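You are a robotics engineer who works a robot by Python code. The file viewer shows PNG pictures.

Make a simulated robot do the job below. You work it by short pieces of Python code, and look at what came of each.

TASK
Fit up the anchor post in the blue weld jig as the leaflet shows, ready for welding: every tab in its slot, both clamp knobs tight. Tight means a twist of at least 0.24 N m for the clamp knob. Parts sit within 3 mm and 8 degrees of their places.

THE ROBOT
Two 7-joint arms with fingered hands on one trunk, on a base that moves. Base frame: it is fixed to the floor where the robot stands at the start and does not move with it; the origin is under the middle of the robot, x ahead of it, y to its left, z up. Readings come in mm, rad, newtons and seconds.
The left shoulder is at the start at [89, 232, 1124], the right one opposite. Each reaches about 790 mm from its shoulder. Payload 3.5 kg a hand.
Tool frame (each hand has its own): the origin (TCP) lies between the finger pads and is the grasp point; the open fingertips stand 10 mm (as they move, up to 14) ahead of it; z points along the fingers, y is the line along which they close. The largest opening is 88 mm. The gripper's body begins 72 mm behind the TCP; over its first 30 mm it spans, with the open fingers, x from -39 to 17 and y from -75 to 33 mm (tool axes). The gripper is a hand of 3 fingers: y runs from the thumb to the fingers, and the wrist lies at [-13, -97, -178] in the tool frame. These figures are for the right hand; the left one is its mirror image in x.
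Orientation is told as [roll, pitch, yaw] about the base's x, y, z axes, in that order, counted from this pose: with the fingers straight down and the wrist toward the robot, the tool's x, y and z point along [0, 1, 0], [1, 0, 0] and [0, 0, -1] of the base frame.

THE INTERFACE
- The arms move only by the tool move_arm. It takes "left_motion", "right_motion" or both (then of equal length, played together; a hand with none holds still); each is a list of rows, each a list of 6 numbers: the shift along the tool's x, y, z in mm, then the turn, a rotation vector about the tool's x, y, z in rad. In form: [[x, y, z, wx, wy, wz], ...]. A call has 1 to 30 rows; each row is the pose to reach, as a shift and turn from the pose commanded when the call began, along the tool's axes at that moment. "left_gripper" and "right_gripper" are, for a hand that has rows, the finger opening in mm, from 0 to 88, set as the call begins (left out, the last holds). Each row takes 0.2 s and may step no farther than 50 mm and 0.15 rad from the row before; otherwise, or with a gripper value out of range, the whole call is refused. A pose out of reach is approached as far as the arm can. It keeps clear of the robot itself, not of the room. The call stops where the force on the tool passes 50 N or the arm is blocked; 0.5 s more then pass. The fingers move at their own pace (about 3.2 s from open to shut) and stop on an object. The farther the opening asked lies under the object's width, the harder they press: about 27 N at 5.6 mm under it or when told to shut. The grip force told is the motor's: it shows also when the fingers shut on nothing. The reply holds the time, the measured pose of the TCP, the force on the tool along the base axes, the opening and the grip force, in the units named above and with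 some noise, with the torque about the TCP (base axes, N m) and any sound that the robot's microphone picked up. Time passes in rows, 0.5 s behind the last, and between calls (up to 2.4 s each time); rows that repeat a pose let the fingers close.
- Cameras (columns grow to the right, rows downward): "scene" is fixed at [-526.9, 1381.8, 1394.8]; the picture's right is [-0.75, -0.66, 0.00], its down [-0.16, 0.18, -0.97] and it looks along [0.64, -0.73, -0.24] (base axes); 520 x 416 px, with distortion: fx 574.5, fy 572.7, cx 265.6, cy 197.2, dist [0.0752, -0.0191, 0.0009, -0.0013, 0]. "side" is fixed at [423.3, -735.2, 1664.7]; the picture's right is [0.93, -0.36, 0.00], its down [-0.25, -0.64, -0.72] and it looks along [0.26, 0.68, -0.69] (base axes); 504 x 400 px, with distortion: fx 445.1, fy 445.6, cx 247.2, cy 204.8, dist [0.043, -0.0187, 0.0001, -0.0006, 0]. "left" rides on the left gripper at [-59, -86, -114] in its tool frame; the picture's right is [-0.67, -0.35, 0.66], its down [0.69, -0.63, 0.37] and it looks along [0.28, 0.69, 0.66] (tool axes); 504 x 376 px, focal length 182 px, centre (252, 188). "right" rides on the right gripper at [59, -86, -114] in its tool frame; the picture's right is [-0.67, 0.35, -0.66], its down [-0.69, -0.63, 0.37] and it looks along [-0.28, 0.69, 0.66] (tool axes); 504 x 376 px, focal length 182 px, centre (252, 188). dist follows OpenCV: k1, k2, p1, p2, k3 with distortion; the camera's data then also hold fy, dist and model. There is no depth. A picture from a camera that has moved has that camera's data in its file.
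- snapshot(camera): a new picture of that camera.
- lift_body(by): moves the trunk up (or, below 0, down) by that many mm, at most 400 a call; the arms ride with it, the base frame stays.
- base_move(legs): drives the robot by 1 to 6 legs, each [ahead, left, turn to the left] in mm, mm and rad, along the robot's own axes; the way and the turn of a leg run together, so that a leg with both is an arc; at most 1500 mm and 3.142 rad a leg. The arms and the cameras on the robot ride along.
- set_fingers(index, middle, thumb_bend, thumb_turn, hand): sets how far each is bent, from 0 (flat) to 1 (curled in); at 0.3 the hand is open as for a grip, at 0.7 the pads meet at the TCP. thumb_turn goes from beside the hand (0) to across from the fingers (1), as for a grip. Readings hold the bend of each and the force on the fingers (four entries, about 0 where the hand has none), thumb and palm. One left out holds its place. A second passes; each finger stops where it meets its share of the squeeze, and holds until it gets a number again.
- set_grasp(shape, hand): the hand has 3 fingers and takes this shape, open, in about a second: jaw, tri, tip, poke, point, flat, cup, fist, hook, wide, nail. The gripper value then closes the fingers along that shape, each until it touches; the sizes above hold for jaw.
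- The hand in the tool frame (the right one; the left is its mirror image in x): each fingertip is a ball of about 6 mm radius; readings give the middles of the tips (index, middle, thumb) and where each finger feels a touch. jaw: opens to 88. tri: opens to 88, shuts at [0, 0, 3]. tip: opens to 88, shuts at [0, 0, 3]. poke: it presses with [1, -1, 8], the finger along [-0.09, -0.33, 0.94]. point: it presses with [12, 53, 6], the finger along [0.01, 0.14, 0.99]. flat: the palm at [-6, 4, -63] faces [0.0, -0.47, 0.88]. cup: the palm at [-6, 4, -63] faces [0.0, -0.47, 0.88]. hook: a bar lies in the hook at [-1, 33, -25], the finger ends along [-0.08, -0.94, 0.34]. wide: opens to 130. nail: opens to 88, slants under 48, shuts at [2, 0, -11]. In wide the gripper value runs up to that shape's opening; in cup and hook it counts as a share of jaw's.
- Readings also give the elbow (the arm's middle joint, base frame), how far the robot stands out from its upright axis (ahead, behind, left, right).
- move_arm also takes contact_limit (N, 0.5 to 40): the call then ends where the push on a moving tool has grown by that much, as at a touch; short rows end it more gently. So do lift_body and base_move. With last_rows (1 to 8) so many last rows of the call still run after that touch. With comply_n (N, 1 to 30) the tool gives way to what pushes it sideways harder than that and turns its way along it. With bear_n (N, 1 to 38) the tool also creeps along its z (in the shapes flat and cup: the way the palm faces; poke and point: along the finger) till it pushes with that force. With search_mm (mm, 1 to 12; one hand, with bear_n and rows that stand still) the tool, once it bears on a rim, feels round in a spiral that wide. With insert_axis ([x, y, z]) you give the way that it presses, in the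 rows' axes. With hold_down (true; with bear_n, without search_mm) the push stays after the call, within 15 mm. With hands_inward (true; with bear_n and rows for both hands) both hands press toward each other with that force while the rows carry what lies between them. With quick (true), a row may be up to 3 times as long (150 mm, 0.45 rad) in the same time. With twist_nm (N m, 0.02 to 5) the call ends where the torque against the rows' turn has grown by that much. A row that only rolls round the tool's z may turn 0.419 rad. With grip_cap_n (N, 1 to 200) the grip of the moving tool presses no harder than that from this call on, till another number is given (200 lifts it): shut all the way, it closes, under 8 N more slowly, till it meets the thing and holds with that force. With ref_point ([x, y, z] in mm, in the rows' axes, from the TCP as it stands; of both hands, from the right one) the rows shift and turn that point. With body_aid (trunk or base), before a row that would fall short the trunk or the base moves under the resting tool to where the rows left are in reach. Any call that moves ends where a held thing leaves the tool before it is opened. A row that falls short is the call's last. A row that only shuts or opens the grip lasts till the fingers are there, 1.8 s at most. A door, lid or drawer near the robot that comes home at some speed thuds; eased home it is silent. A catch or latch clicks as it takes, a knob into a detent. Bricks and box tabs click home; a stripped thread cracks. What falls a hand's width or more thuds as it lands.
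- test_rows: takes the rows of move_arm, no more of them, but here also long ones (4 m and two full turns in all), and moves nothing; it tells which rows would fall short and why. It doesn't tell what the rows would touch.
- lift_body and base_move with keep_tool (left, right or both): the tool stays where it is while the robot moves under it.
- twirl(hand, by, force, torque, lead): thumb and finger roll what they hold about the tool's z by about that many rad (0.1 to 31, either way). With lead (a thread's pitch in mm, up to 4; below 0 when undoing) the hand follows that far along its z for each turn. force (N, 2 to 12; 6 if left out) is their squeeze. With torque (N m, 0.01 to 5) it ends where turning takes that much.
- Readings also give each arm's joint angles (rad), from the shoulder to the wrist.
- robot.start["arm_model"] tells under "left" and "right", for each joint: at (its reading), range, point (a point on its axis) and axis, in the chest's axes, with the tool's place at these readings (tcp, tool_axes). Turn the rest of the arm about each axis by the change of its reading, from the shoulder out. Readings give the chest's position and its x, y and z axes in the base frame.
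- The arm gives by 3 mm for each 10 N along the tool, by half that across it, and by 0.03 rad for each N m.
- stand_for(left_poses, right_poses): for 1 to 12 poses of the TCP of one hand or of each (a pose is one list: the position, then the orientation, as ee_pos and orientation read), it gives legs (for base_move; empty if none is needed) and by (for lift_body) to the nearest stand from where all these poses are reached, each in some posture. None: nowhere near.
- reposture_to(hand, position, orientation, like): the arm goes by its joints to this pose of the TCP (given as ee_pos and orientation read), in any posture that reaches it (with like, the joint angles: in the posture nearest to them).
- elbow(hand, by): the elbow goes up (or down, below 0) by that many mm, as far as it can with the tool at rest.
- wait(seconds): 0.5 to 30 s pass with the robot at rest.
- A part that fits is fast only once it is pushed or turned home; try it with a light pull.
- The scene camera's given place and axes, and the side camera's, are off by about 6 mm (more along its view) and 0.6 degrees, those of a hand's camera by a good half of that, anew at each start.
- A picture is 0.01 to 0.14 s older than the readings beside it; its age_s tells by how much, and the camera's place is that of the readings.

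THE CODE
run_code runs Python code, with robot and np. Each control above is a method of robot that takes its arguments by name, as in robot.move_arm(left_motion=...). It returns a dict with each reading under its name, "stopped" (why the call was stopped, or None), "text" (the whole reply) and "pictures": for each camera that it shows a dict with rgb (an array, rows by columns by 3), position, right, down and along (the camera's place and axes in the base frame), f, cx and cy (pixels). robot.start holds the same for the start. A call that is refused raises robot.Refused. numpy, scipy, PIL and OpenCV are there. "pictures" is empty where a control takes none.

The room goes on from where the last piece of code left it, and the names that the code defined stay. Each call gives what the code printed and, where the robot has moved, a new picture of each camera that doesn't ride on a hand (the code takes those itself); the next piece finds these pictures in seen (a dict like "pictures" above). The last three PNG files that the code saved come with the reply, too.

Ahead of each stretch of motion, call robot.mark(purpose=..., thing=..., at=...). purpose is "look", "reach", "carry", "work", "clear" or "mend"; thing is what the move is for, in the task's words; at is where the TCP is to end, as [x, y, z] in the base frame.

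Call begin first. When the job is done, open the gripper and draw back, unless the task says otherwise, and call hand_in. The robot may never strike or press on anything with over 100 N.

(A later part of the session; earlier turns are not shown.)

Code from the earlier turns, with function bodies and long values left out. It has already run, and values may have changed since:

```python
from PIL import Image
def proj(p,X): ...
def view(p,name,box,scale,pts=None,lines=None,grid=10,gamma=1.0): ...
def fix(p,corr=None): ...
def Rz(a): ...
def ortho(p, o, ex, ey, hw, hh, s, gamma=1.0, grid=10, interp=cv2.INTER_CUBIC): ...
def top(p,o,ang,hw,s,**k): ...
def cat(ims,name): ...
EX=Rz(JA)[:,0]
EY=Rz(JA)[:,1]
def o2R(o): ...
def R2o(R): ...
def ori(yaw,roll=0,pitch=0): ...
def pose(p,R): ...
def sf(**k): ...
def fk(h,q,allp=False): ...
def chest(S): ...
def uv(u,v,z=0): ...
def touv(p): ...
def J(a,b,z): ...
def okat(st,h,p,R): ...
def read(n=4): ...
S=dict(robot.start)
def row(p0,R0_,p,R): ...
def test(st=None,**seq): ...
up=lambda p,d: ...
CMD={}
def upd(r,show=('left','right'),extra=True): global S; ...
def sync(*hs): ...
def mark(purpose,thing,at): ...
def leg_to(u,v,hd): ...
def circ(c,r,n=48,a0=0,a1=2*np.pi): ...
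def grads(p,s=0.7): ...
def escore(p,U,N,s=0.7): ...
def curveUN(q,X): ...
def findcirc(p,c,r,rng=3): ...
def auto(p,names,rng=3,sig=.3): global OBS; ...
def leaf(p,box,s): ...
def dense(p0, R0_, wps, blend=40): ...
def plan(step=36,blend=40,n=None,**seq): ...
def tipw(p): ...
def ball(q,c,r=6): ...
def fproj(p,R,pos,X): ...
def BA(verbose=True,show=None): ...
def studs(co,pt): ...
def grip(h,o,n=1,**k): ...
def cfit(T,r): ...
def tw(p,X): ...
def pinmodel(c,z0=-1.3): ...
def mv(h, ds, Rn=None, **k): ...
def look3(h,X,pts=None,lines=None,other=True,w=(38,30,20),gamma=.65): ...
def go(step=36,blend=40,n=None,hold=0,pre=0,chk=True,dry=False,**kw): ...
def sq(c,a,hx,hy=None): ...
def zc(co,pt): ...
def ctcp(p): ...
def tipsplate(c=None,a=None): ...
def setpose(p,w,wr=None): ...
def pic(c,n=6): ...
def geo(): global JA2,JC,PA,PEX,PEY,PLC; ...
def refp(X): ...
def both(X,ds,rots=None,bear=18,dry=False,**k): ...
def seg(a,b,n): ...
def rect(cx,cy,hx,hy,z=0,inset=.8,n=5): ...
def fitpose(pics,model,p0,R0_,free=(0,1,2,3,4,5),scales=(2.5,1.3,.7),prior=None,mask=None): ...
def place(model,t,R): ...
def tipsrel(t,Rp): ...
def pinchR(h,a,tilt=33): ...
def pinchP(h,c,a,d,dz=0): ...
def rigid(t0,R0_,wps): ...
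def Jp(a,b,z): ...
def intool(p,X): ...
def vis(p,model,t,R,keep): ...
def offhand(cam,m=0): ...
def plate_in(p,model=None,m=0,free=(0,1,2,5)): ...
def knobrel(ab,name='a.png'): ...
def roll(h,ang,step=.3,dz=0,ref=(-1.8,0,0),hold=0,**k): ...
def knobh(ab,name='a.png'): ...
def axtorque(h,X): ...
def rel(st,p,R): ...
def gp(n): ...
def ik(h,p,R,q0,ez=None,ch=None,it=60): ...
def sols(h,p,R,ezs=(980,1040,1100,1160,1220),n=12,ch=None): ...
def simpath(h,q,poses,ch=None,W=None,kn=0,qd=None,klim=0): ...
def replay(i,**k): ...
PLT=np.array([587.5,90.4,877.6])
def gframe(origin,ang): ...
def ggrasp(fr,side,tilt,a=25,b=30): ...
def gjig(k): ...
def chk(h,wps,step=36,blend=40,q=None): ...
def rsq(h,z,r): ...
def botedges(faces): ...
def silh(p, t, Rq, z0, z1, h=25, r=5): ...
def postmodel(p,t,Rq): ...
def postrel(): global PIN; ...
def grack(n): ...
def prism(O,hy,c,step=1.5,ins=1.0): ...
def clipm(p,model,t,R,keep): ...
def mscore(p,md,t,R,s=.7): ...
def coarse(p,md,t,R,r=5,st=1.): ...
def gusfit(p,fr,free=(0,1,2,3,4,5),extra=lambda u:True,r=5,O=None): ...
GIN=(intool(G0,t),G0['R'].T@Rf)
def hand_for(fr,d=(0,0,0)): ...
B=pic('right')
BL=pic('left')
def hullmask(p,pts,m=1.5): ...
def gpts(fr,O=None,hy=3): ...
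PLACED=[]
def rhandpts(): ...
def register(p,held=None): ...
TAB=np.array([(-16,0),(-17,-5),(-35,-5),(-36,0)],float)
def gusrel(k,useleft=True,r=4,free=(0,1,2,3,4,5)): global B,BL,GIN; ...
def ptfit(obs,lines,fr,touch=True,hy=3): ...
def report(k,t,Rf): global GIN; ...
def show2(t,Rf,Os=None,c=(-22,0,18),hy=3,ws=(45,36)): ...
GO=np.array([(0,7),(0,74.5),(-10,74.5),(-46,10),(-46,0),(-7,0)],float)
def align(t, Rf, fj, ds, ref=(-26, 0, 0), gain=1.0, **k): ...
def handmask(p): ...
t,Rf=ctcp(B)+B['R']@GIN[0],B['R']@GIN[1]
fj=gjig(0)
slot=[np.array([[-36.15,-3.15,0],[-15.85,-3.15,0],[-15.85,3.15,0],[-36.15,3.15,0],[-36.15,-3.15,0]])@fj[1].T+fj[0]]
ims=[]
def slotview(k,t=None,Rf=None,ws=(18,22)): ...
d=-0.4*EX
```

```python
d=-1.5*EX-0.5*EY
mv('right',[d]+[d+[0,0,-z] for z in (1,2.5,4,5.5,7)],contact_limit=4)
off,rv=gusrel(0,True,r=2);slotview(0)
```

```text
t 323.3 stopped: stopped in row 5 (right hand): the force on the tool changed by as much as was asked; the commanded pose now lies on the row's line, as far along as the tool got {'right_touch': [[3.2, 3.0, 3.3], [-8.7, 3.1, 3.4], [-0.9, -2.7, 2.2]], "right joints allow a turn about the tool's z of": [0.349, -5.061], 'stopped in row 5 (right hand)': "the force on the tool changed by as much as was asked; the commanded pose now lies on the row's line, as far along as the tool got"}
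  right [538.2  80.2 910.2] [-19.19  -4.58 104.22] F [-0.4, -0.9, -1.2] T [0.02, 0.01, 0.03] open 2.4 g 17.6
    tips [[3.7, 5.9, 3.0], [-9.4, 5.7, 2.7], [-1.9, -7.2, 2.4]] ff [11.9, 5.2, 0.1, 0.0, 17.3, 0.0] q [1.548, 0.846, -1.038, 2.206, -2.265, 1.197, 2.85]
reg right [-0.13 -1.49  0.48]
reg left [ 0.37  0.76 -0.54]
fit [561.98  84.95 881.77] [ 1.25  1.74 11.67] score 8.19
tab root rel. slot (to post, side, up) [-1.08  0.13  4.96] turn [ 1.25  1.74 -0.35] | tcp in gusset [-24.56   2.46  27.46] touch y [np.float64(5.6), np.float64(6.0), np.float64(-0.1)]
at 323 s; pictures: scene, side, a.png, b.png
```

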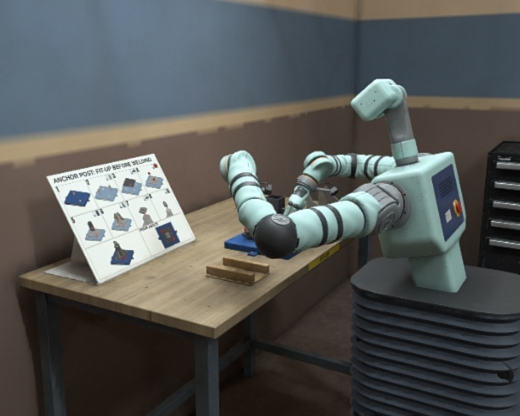

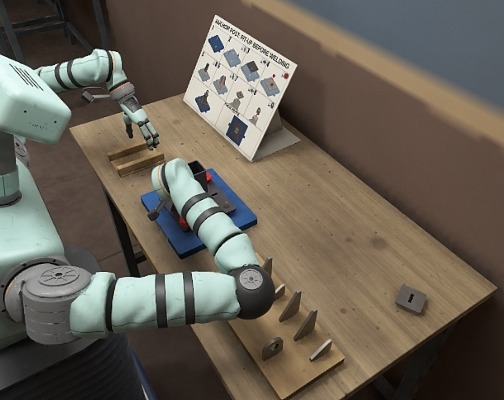

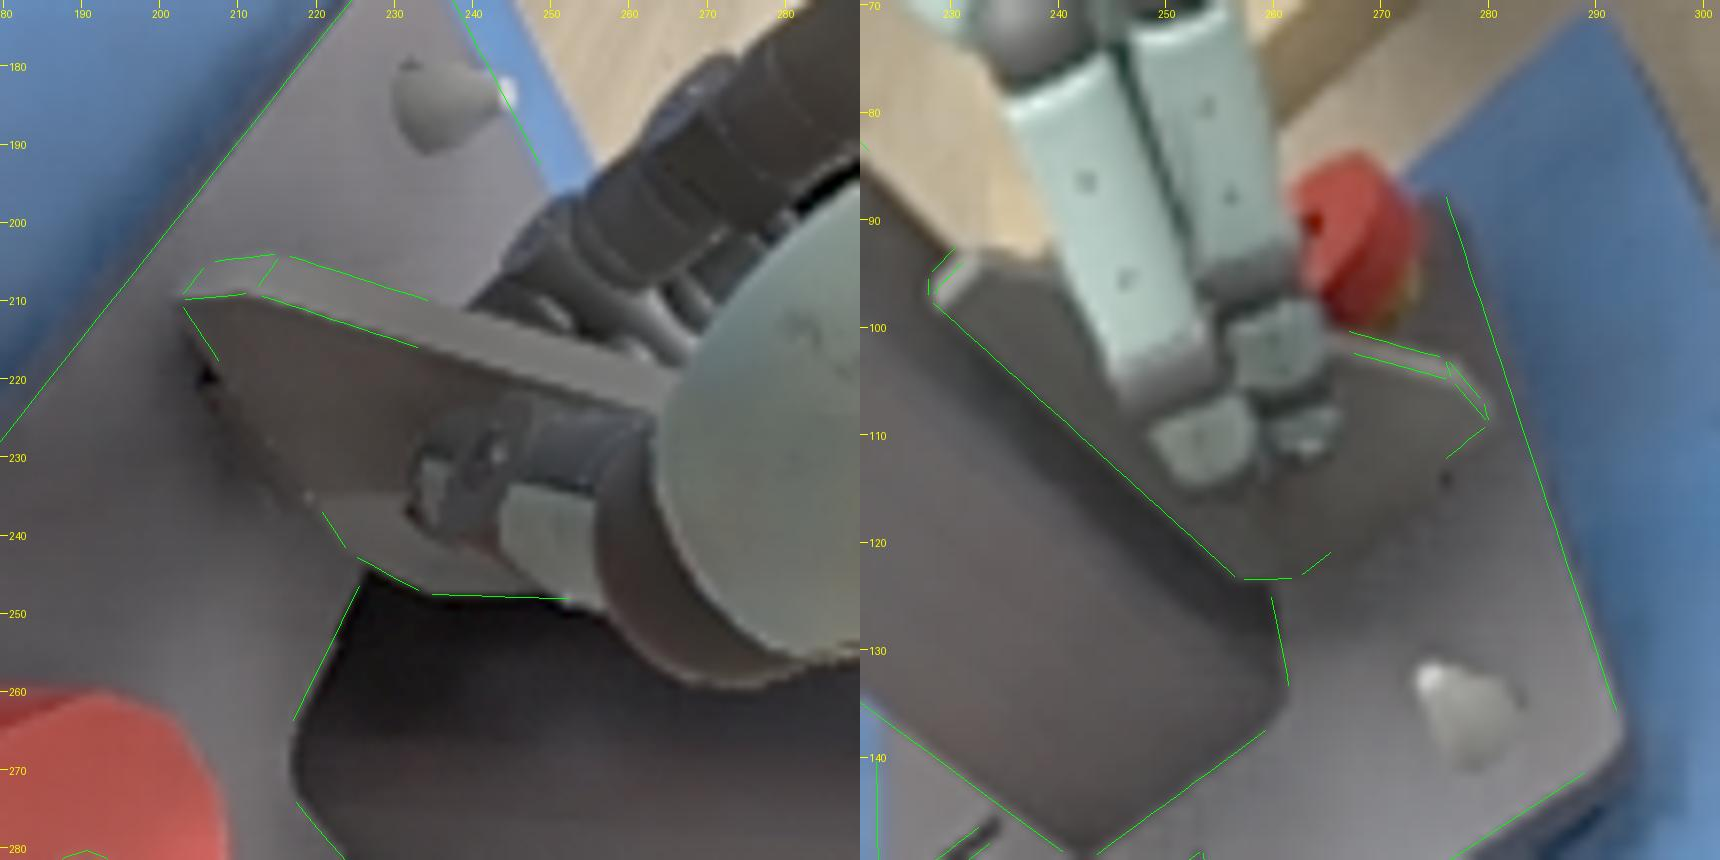

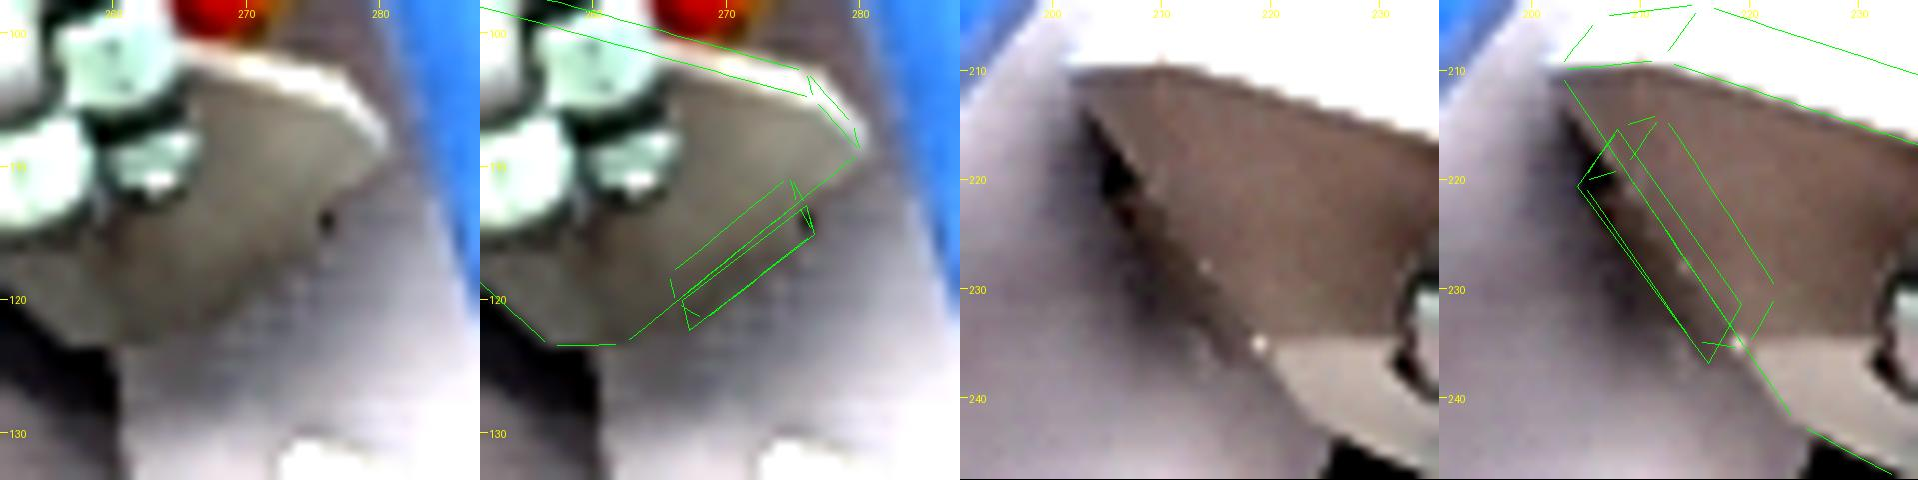

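```python
mark('work','gusset',S['right_ee_pos']+[0,0,-5])
d=-0.5*EX-0.3*EY
mv('right',[d+[0,0,-z] for z in (1,2.5,4,5.5,7,8)],contact_limit=10)
off,rv=gusrel(0,True,r=2);slotview(0)
```

```text
t 324.7 stopped: None {'right_touch': [[3.1, 2.6, 2.8], [-9.0, 1.3, 2.5], [-1.1, -2.3, 2.3]], "right joints allow a turn about the tool's z of": [0.349, -5.061]}
  right [536.3  81.3 905.9] [-19.37  -4.76 104.22] F [2.9, -0.1, 4.7] T [0.04, -0.02, -0.01] open 2.0 g 18.7
    tips [[3.7, 5.9, 3.0], [-9.4, 5.7, 2.7], [-1.9, -7.2, 2.4]] ff [12.2, 5.4, 0.0, 0.0, 17.7, 0.0] q [1.534, 0.845, -1.045, 2.211, -2.285, 1.192, 2.855]
reg right [-0.34  0.15  0.38]
reg left [ 0.6   0.82 -0.64]
fit [561.34  85.37 878.59] [ 2.02  0.6  11.89] score 7.89
tab root rel. slot (to post, side, up) [-1.63  0.57  1.26] turn [ 2.02  0.6  -0.12] | tcp in gusset [-25.05   1.99  27.04] touch y [np.float64(4.7), np.float64(3.6), np.float64(-0.1)]
at 325 s; pictures: scene, side, a.png, b.png
```

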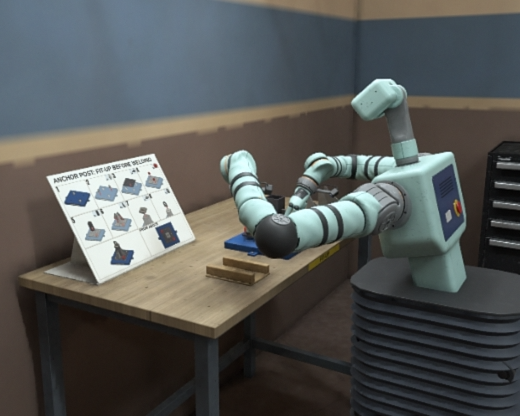

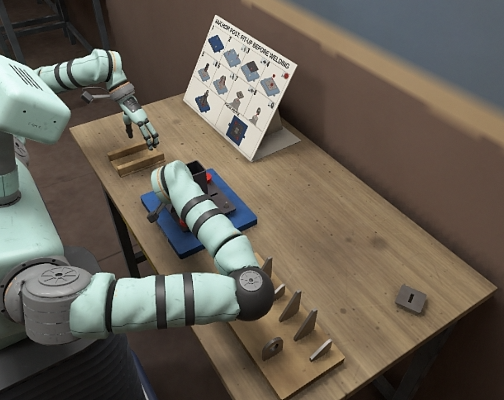

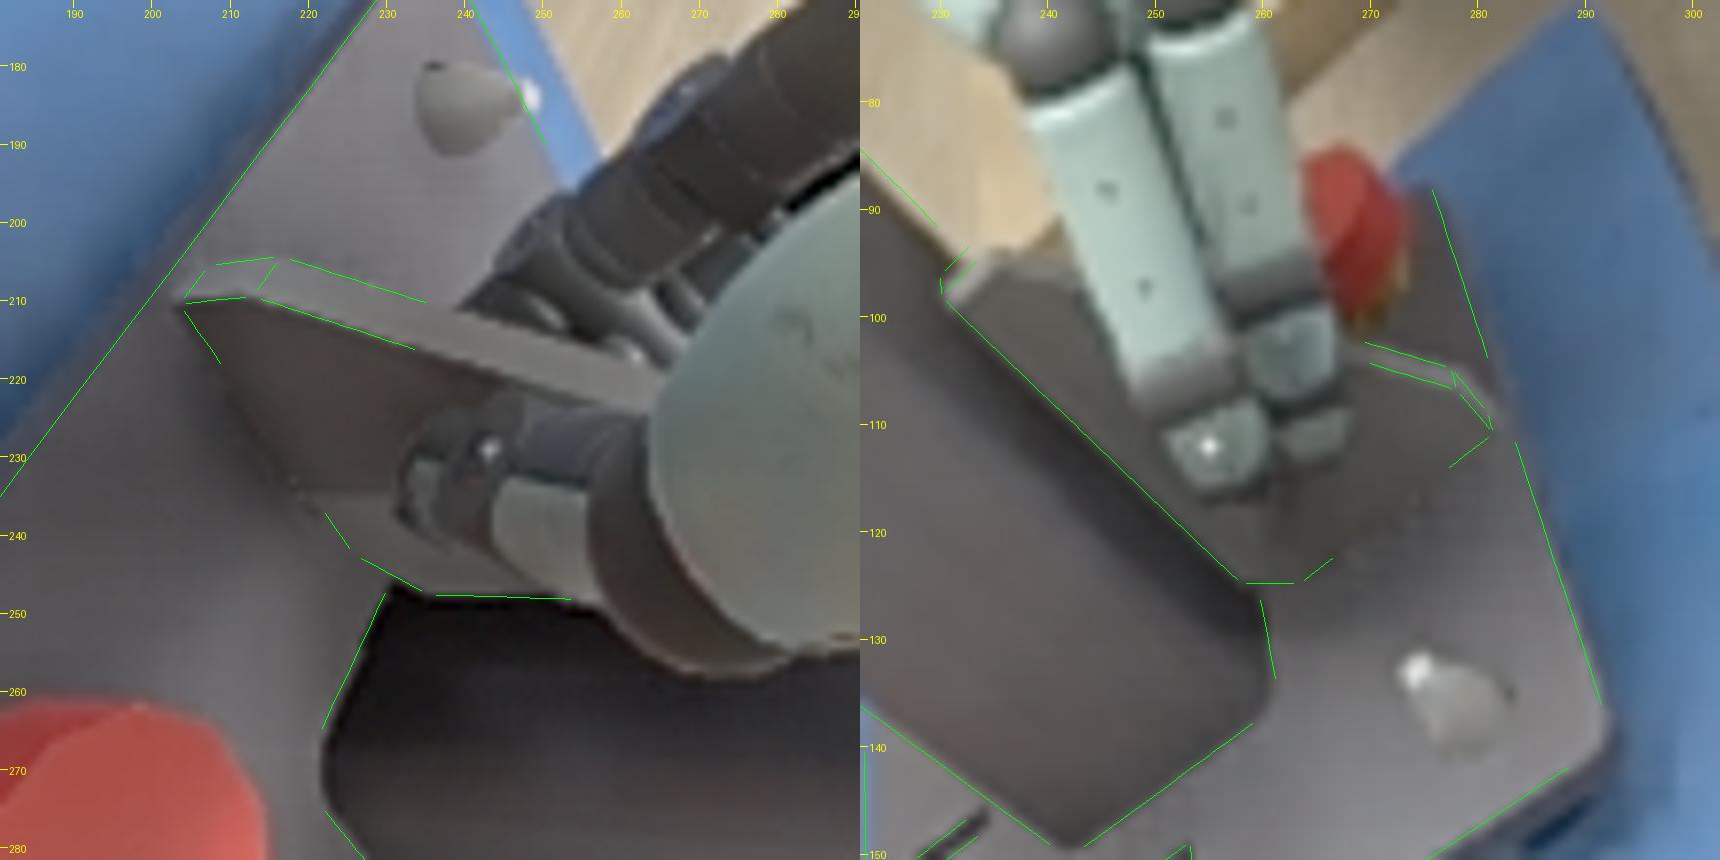

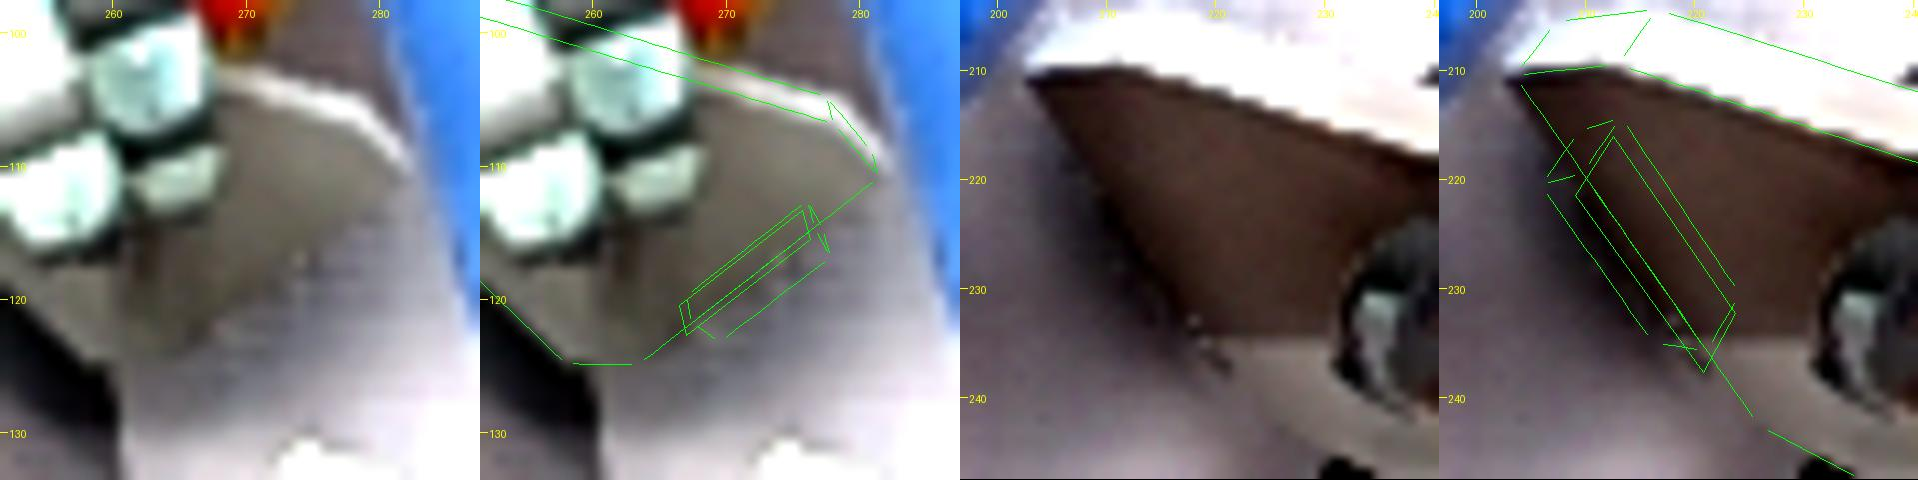

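```python
d=0.5*EX
mv('right',[d+[0,0,-z] for z in (1,2,3)],contact_limit=9)
off,rv=gusrel(0,True,r=2);slotview(0)
```

```text
t 326.2 stopped: stopped in row 3 (right hand): the force on the tool changed by as much as was asked; the commanded pose now lies on the row's line, as far along as the tool got {'right_touch': [[2.8, 3.5, 3.5], [-9.7, 3.1, 2.9], [-0.8, -3.2, 2.4]], "right joints allow a turn about the tool's z of": [0.349, -5.061], 'stopped in row 3 (right hand)': "the force on the tool changed by as much as was asked; the commanded pose now lies on the row's line, as far along as the tool got"}
  right [536.8  80.9 906.1] [-19.25  -4.76 104.22] F [0.9, 0.5, 3.8] T [-0.01, 0.0, -0.01] open 1.8 g 18.2
    tips [[3.7, 5.9, 3.0], [-9.4, 5.7, 2.7], [-1.9, -7.2, 2.4]] ff [12.4, 5.7, 0.1, 0.0, 17.4, 0.1] q [1.532, 0.846, -1.04, 2.21, -2.279, 1.192, 2.848]
reg right [0.43 0.17 0.34]
reg left [ 0.38  0.87 -0.32]
fit [561.07  85.3  877.88] [ 2.73  1.06 11.79] score 7.91
tab root rel. slot (to post, side, up) [-1.91  0.6   0.76] turn [ 2.73  1.05 -0.24] | tcp in gusset [-24.63   1.95  27.7 ] touch y [np.float64(5.5), np.float64(5.5), np.float64(-1.1)]
at 326 s; pictures: scene, side, a.png, b.png
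```

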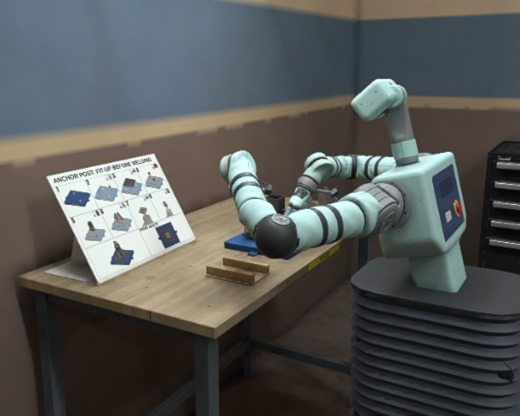

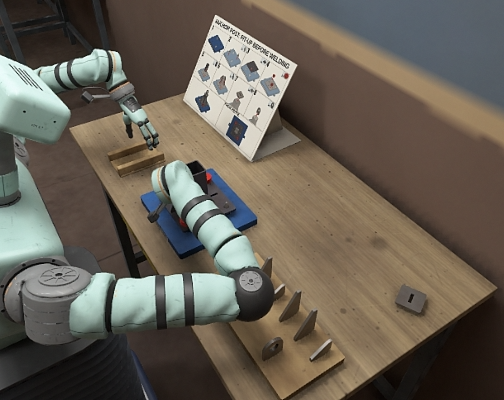

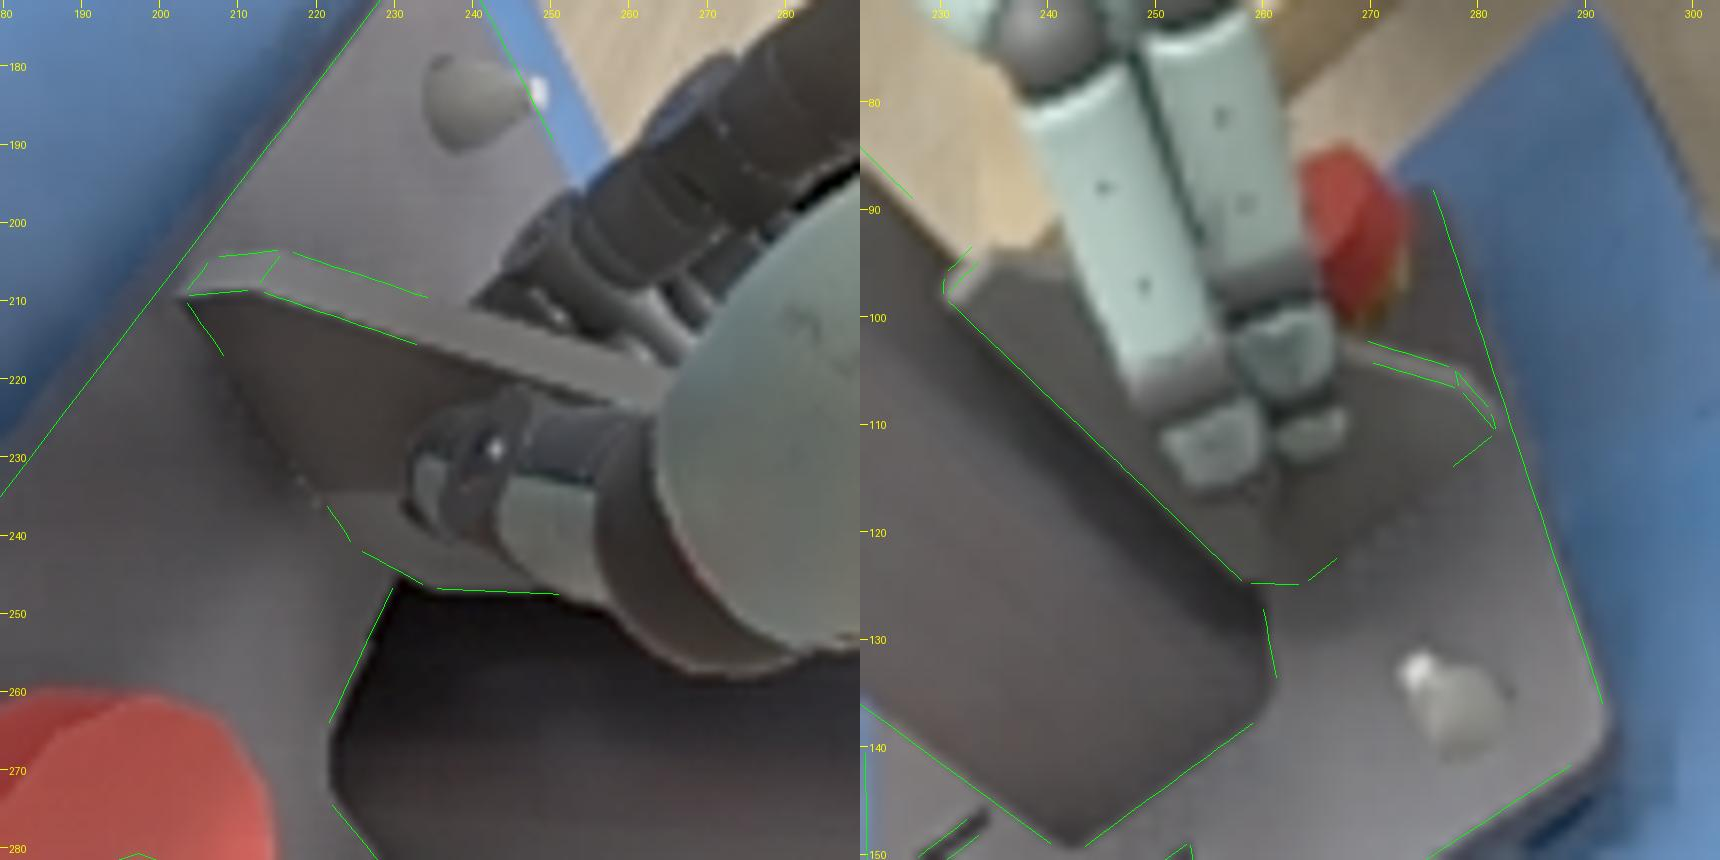

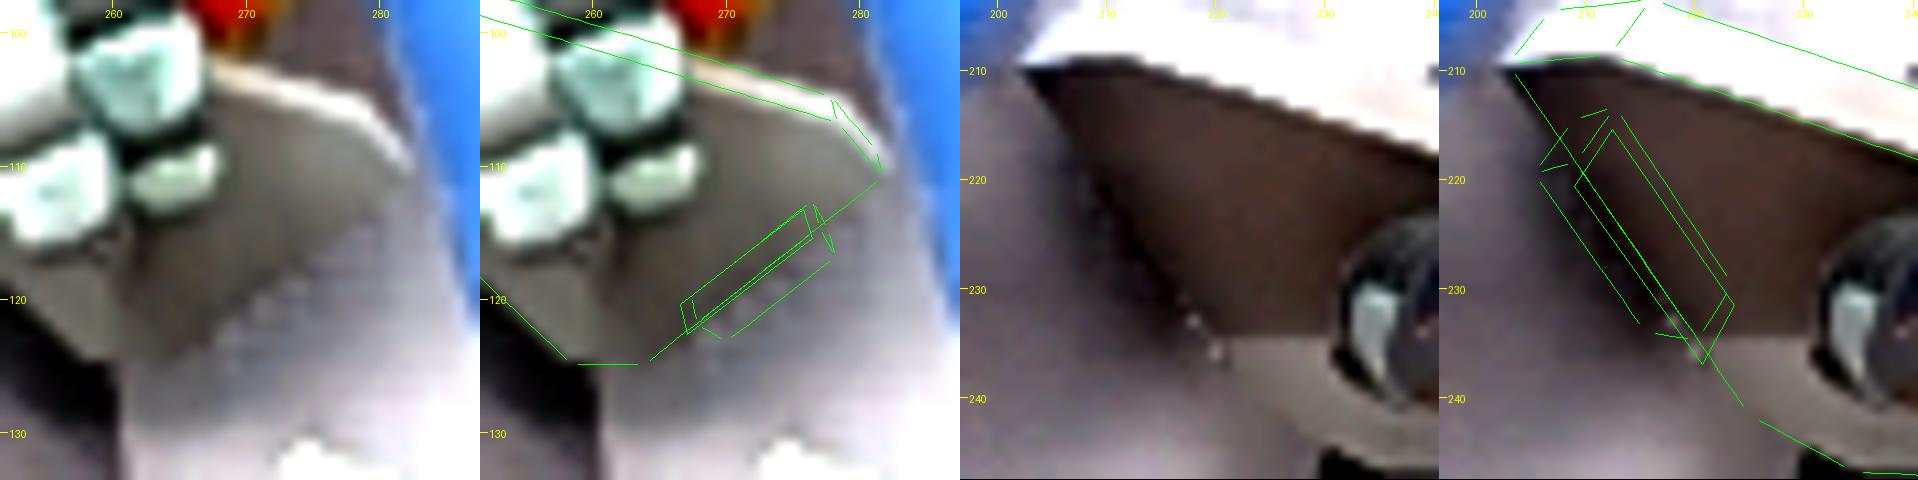

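```python
SEAT=np.array([-1.7,0.2,0.8])
TAB=np.array([[-14.3,0],[-15,-6],[-33.6,-6],[-34.3,0]])
PLACED.append((gjig(0)[0]+gjig(0)[1]@SEAT,gjig(0)[1]))
p0,R0c=CMD['right'];print(touv(p0))
pg,Rg2=ggrasp(grack('g2'),1,18);print(touv(pg))
W=[(p0-22*EX+[0,0,38],R0c),(uv(525,-130,975),Rg2),(up(pg,85)+25*EY,Rg2),(up(pg,52),Rg2)]
chk('right',W,blend=25);go(right=W,blend=25,dry=True)
print(S['right_elbow'] if 'right_elbow' in S else [k for k in S if 'elbow' in k])
# whole next cycle, predicted
pj,Rj=ggrasp(gjig(1),1,18);print(touv(pj))
o=chk('right',W+[(pg,Rg2),(up(pg,90),Rg2),(up(pj,60)-40*EY,Rj),(up(pj,10),Rj),(pj,Rj)],blend=10)
for x in o[::2]: print(x[0],touv(x[1]).round(),round(x[2],1))
```

```text
[541.95 -31.53 906.1 ]
[ 599.21 -321.91  890.2 ]
right 12 rows; elbow z min 1035.0 end [ 319. -586. 1096.] q [ 1.13  1.65 -0.68  2.03 -1.36  1.18  1.77] err 0.0
12 rows every row is in reach
right fingertips at the last pose, as now bent (base frame): [[651.0, -186.0, 938.0], [662.0, -184.0, 942.0], [657.0, -198.0, 940.0]]
[574.9, -316.7, 1027.8]
[593.6  -82.69 907.6 ]
right 32 rows; elbow z min 1035.0 end [ 520. -359. 1064.] q [ 1.74  0.66 -1.19  1.34 -1.6   2.12  0.3 ] err 0.0
[ 1.56  0.84 -1.02  2.23 -2.27  1.22  2.87] [ 497. -427. 1035.] 0.0
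[ 1.61  0.96 -0.94  2.3  -2.14  1.29  2.85] [ 485. -451. 1063.] 0.0
[ 1.58  1.18 -0.83  2.34 -1.92  1.32  2.68] [ 446. -504. 1084.] 0.0
[ 1.44  1.38 -0.74  2.27 -1.71  1.26  2.4 ] [ 397. -547. 1086.] 0.0
[ 1.31  1.53 -0.69  2.14 -1.52  1.25  2.08] [ 356. -571. 1093.] 0.0
[ 1.17  1.63 -0.67  2.03 -1.38  1.21  1.81] [ 326. -583. 1096.] 0.0
[ 1.03  1.62 -0.72  2.05 -1.39  1.06  1.77] [ 320. -587. 1081.] 0.0
[ 1.17  1.65 -0.66  2.01 -1.35  1.24  1.77] [ 320. -584. 1101.] 0.0
[ 1.27  1.56 -0.67  1.95 -1.36  1.4   1.62] [ 347. -575. 1092.] 0.0
[ 1.35  1.43 -0.72  1.89 -1.39  1.55  1.42] [ 382. -558. 1079.] 0.0
[ 1.44  1.3  -0.79  1.81 -1.41  1.69  1.21] [ 415. -535. 1073.] 0.0
[ 1.53  1.17 -0.87  1.72 -1.44  1.83  1.  ] [ 445. -506. 1072.] 0.0
[ 1.62  1.05 -0.96  1.62 -1.48  1.97  0.77] [ 472. -472. 1076.] 0.0
[ 1.72  0.92 -1.06  1.51 -1.52  2.11  0.51] [ 494. -433. 1086.] 0.0
[ 1.82  0.79 -1.18  1.39 -1.57  2.25  0.23] [ 510. -390. 1099.] 0.0
[ 1.76  0.67 -1.18  1.34 -1.59  2.14  0.29] [ 520. -360. 1070.] 0.0
at 326 s; pictures: scene, side
```

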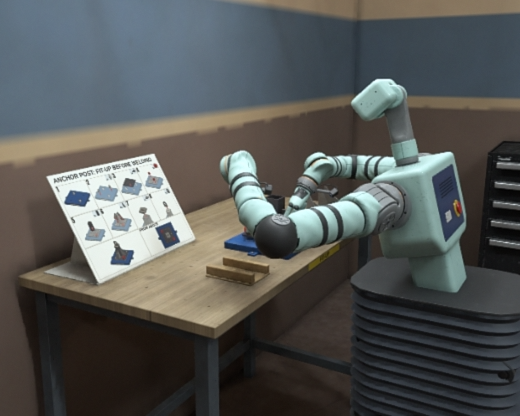

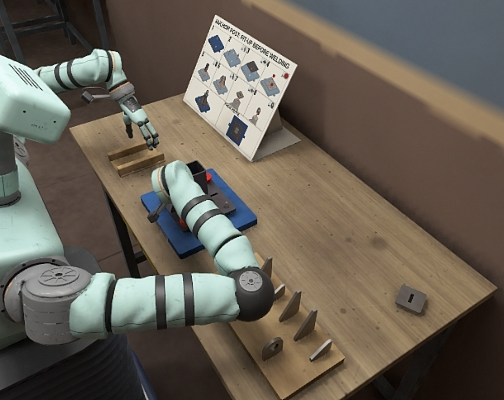

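```python
mark('clear','gusset',W[0][0])
grip('right',22);sync('right')
mark('reach','gusset',pg)
go(right=W,blend=25)
A=pic('right',8);t,Rf,md=gusfit(A,grack('g2'),free=(0,1,2,5))
print('d',touv(t)-touv(grack('g2')[0]),'tcp',touv(ctcp(A)),touv(S['right_ee_pos']))
u=proj(fix(A),t+Rf@[-22,0,30])[0].astype(int)
view(fix(A),'/tmp/1.jpg',(u[0]-55,u[1]-55,u[0]+55,u[1]+55),8,gamma=.7,lines=place(md,t,Rf));i1=Image.open('/tmp/1.jpg').copy()
BL=pic('left',8);register(BL)
u=proj(fix(BL),PLT+[0,0,30])[0].astype(int)
view(fix(BL),'/tmp/1.jpg',(u[0]-70,u[1]-70,u[0]+70,u[1]+70),880/140,gamma=.7,lines=place(prism(GO,3,PLACED[0][1].T@(fix(BL)['position']-PLACED[0][0])),*PLACED[0]));cat([i1,Image.open('/tmp/1.jpg').copy()],'a.png')
```

```text
t 328.0 stopped: None {'left_mean force': [-0.11, -0.35, -0.09], 'right_mean force': [-0.02, -0.09, 0.22], "right joints allow a turn about the tool's z of": [0.349, -5.061]}
  right [538.6  80.  906.6] [-19.25  -4.58 104.05] F [0.2, 0.0, -1.2] T [-0.01, 0.03, -0.03] open 21.3 g 0.1
    tips [[3.4, 17.1, 2.9], [-8.9, 16.6, 2.8], [-0.5, -17.0, 1.9]] ff [0.0, 0.0, 0.0, 0.0, 0.1, 0.0] q [1.534, 0.845, -1.04, 2.21, -2.279, 1.196, 2.848]
t 331.3 stopped: None {"right joints allow a turn about the tool's z of": [0.698, -4.189]}
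  right [ 654.  -191.9  940.9] [-18.22   0.   102.27] F [-0.6, 0.1, -0.9] T [-0.03, 0.01, 0.02] open 21.5 g 0.1
    tips [[4.9, 16.7, 3.7], [-8.9, 16.6, 2.8], [-0.5, -17.0, 1.9]] ff [0.1, 0.1, 0.0, 0.0, 0.1, 0.0] q [1.117, 1.635, -0.665, 2.021, -1.372, 1.185, 1.765]
   err right [ 1.29 -0.47 -1.3 ] [ 0.05 -0.22  0.42]
fit [ 679.02 -186.89  856.19] [ 0.    0.   10.94] score 9.91
d [ 1.68 -0.96 -4.01] tcp [ 601.13 -322.08  941.08] [ 600.37 -322.63  940.9 ]
reg left [-0.62  0.88 -0.68]
at 331 s; pictures: scene, side, a.png
```

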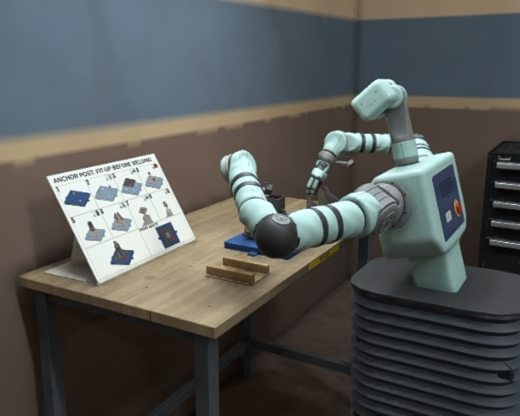

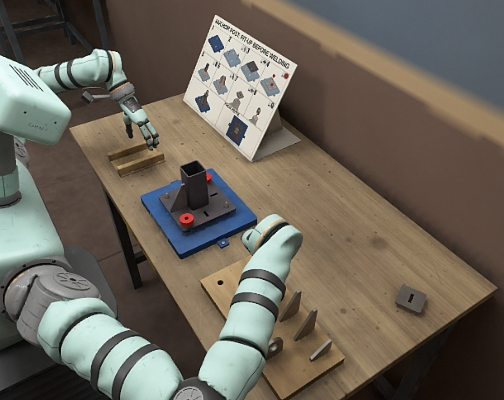

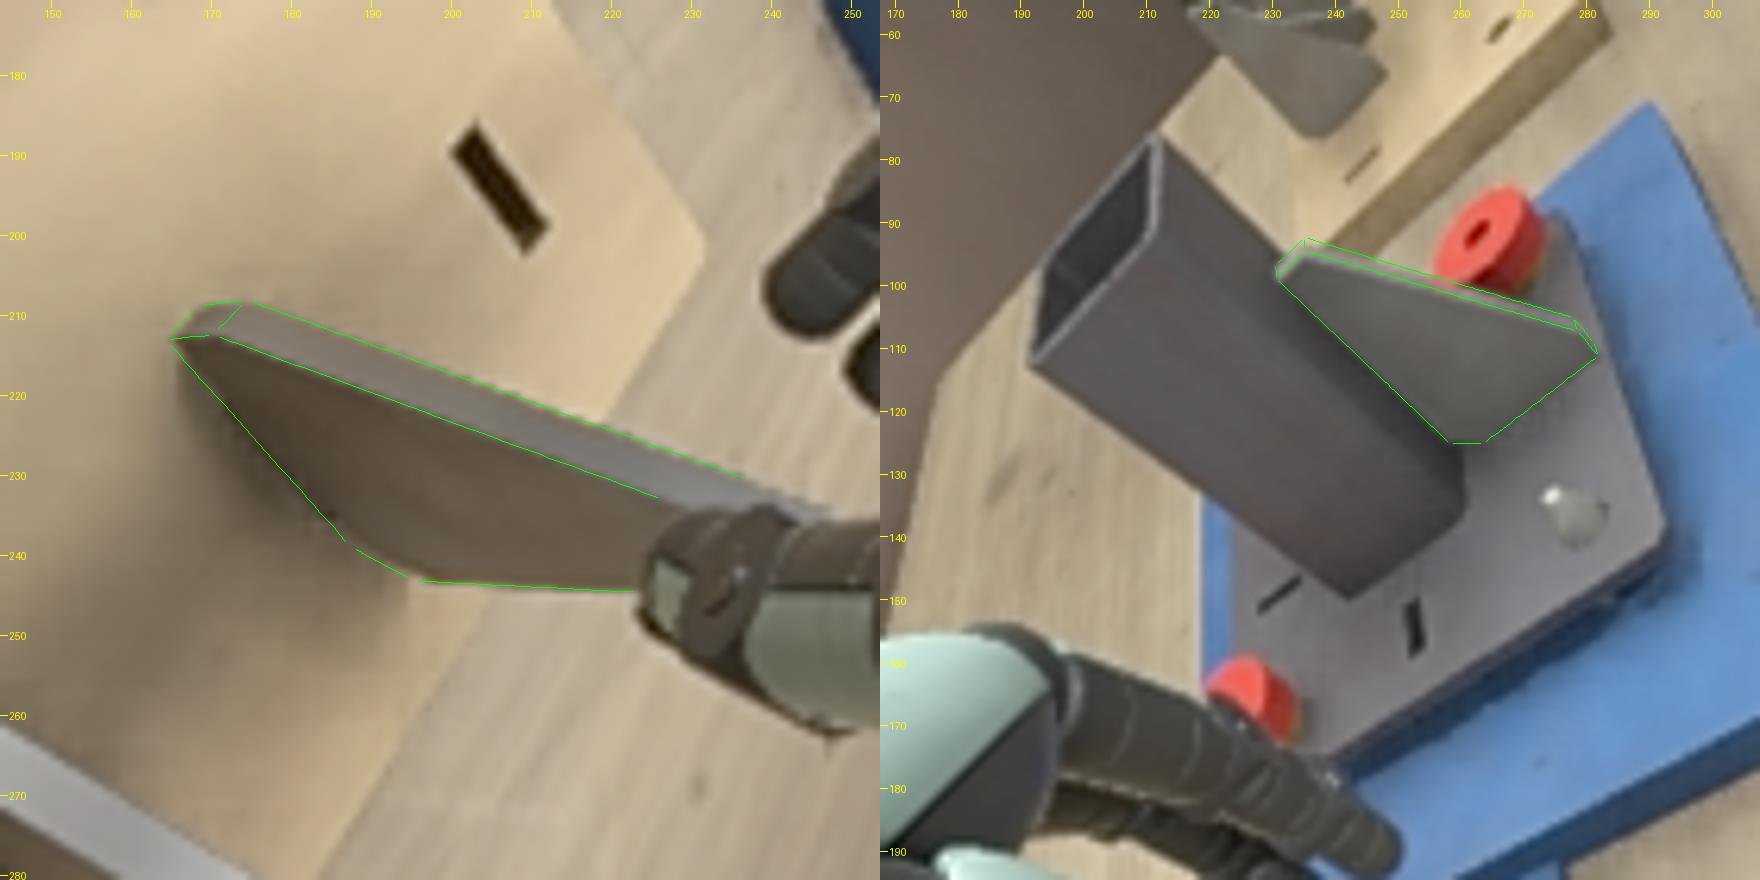

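```python
t,Rf,md=gusfit(A,grack('g2'),free=(0,1,5))
print('d',touv(t)-touv(grack('g2')[0]))
t2,Rf2,md=gusfit(A,grack('g2'),free=(0,1,3,5))
print('d',touv(t2)-touv(grack('g2')[0]))
u=proj(fix(A),t+Rf@[-22,0,30])[0].astype(int)
view(fix(A),'a.png',(u[0]-55,u[1]-45,u[0]+75,u[1]+45),9,gamma=.7,lines=place(md,t,Rf))
```

```text
fit [ 677.55 -188.7   860.2 ] [ 0.    0.   11.98] score 9.69
d [-0.13 -2.43  0.  ]
fit [ 677.45 -188.47  860.2 ] [ 0.49 -0.1  12.04] score 9.75
d [-0.18 -2.18  0.  ]
at 331 s; pictures: a.png
```

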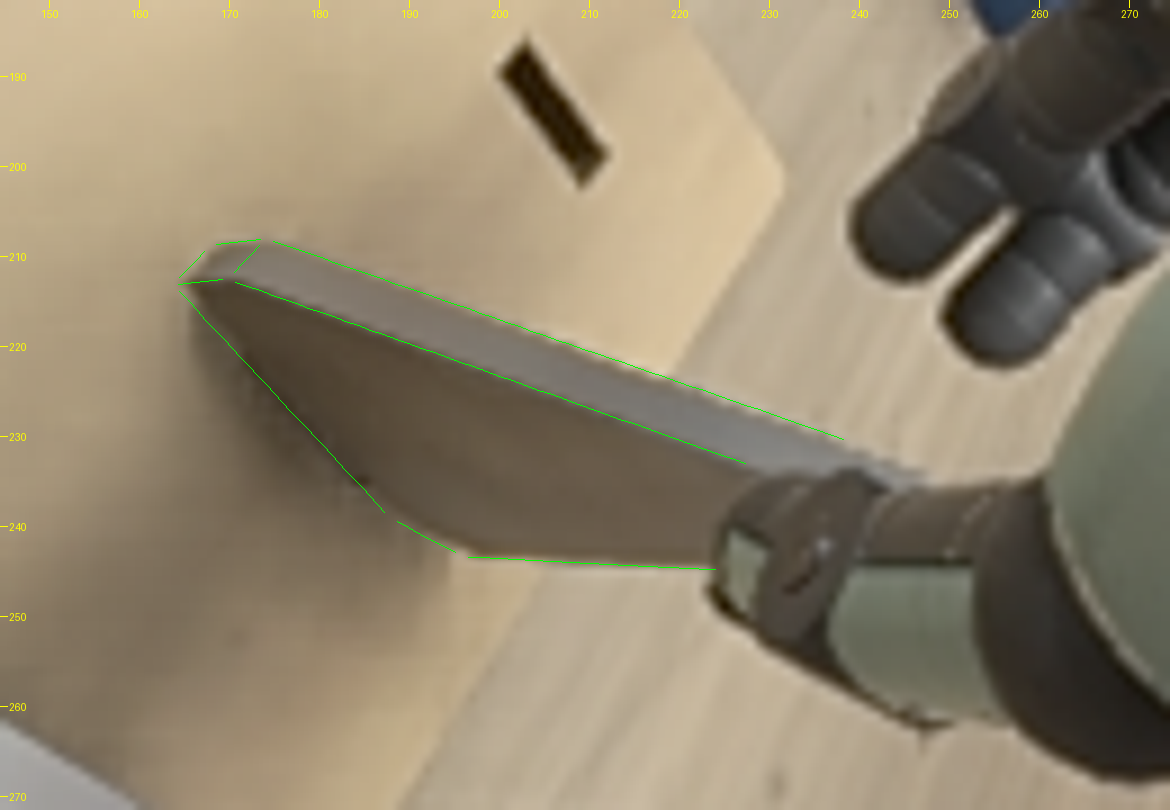

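```python
go(right=[(pg-0.3*EY,Rg2)],step=26,contact_limit=8)
grip('right',0,grip_cap_n=18);sync('right')
A=pic('right',8);t,Rf,md=gusfit(A,(grack('g2')[0]-2*EY,grack('g2')[1]),free=(0,1,3,5),r=3)
print('d',touv(t)-touv(grack('g2')[0]),'tcp in gusset',Rf.T@(ctcp(A)-t))
GIN=(intool(A,t),A['R'].T@Rf)
u=proj(fix(A),t+Rf@[-22,0,30])[0].astype(int)
view(fix(A),'a.png',(u[0]-55,u[1]-45,u[0]+55,u[1]+45),8,gamma=.7,lines=place(md,t,Rf))
```

```text
t 333.8 stopped: None {"right joints allow a turn about the tool's z of": [0.698, -4.014]}
  right [ 651.7 -190.2  889.5] [-17.93  -0.06 101.81] F [-0.8, -0.6, 0.7] T [0.0, 0.0, 0.02] open 21.5 g 0.1
    tips [[4.9, 16.7, 3.7], [-8.9, 16.6, 2.8], [-0.5, -17.0, 1.9]] ff [0.0, 0.0, 0.0, 0.0, 0.1, 0.0] q [1.011, 1.611, -0.705, 2.056, -1.412, 1.047, 1.789]
   err right [-1.07  1.52 -0.7 ] [ 0.04  0.08 -0.04]
t 335.4 stopped: None {'left_mean force': [0.23, 0.08, -0.09], 'right_mean force': [-0.03, -0.08, 0.38], 'right_touch': [[2.9, 3.4, 3.4], [-9.4, 2.5, 2.1], [-1.3, -2.7, 2.8]], "right joints allow a turn about the tool's z of": [0.698, -4.014]}
  right [ 651.7 -190.4  889.2] [-17.93  -0.06 101.81] F [-0.6, -0.2, 0.1] T [-0.02, -0.01, 0.02] open 2.0 g 18.3
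    tips [[2.8, 6.1, 3.0], [-9.6, 5.6, 2.9], [-0.1, -7.5, 2.0]] ff [11.5, 5.3, 0.1, 0.0, 17.0, 0.0] q [1.011, 1.611, -0.705, 2.056, -1.412, 1.047, 1.789]
fit [ 680.13 -187.5   860.2 ] [-1.82  0.43 14.49] score 8.15
d [ 2.65 -1.78  0.  ] tcp in gusset [-27.99   3.41  28.01]
at 335 s; pictures: scene, side, a.png
```

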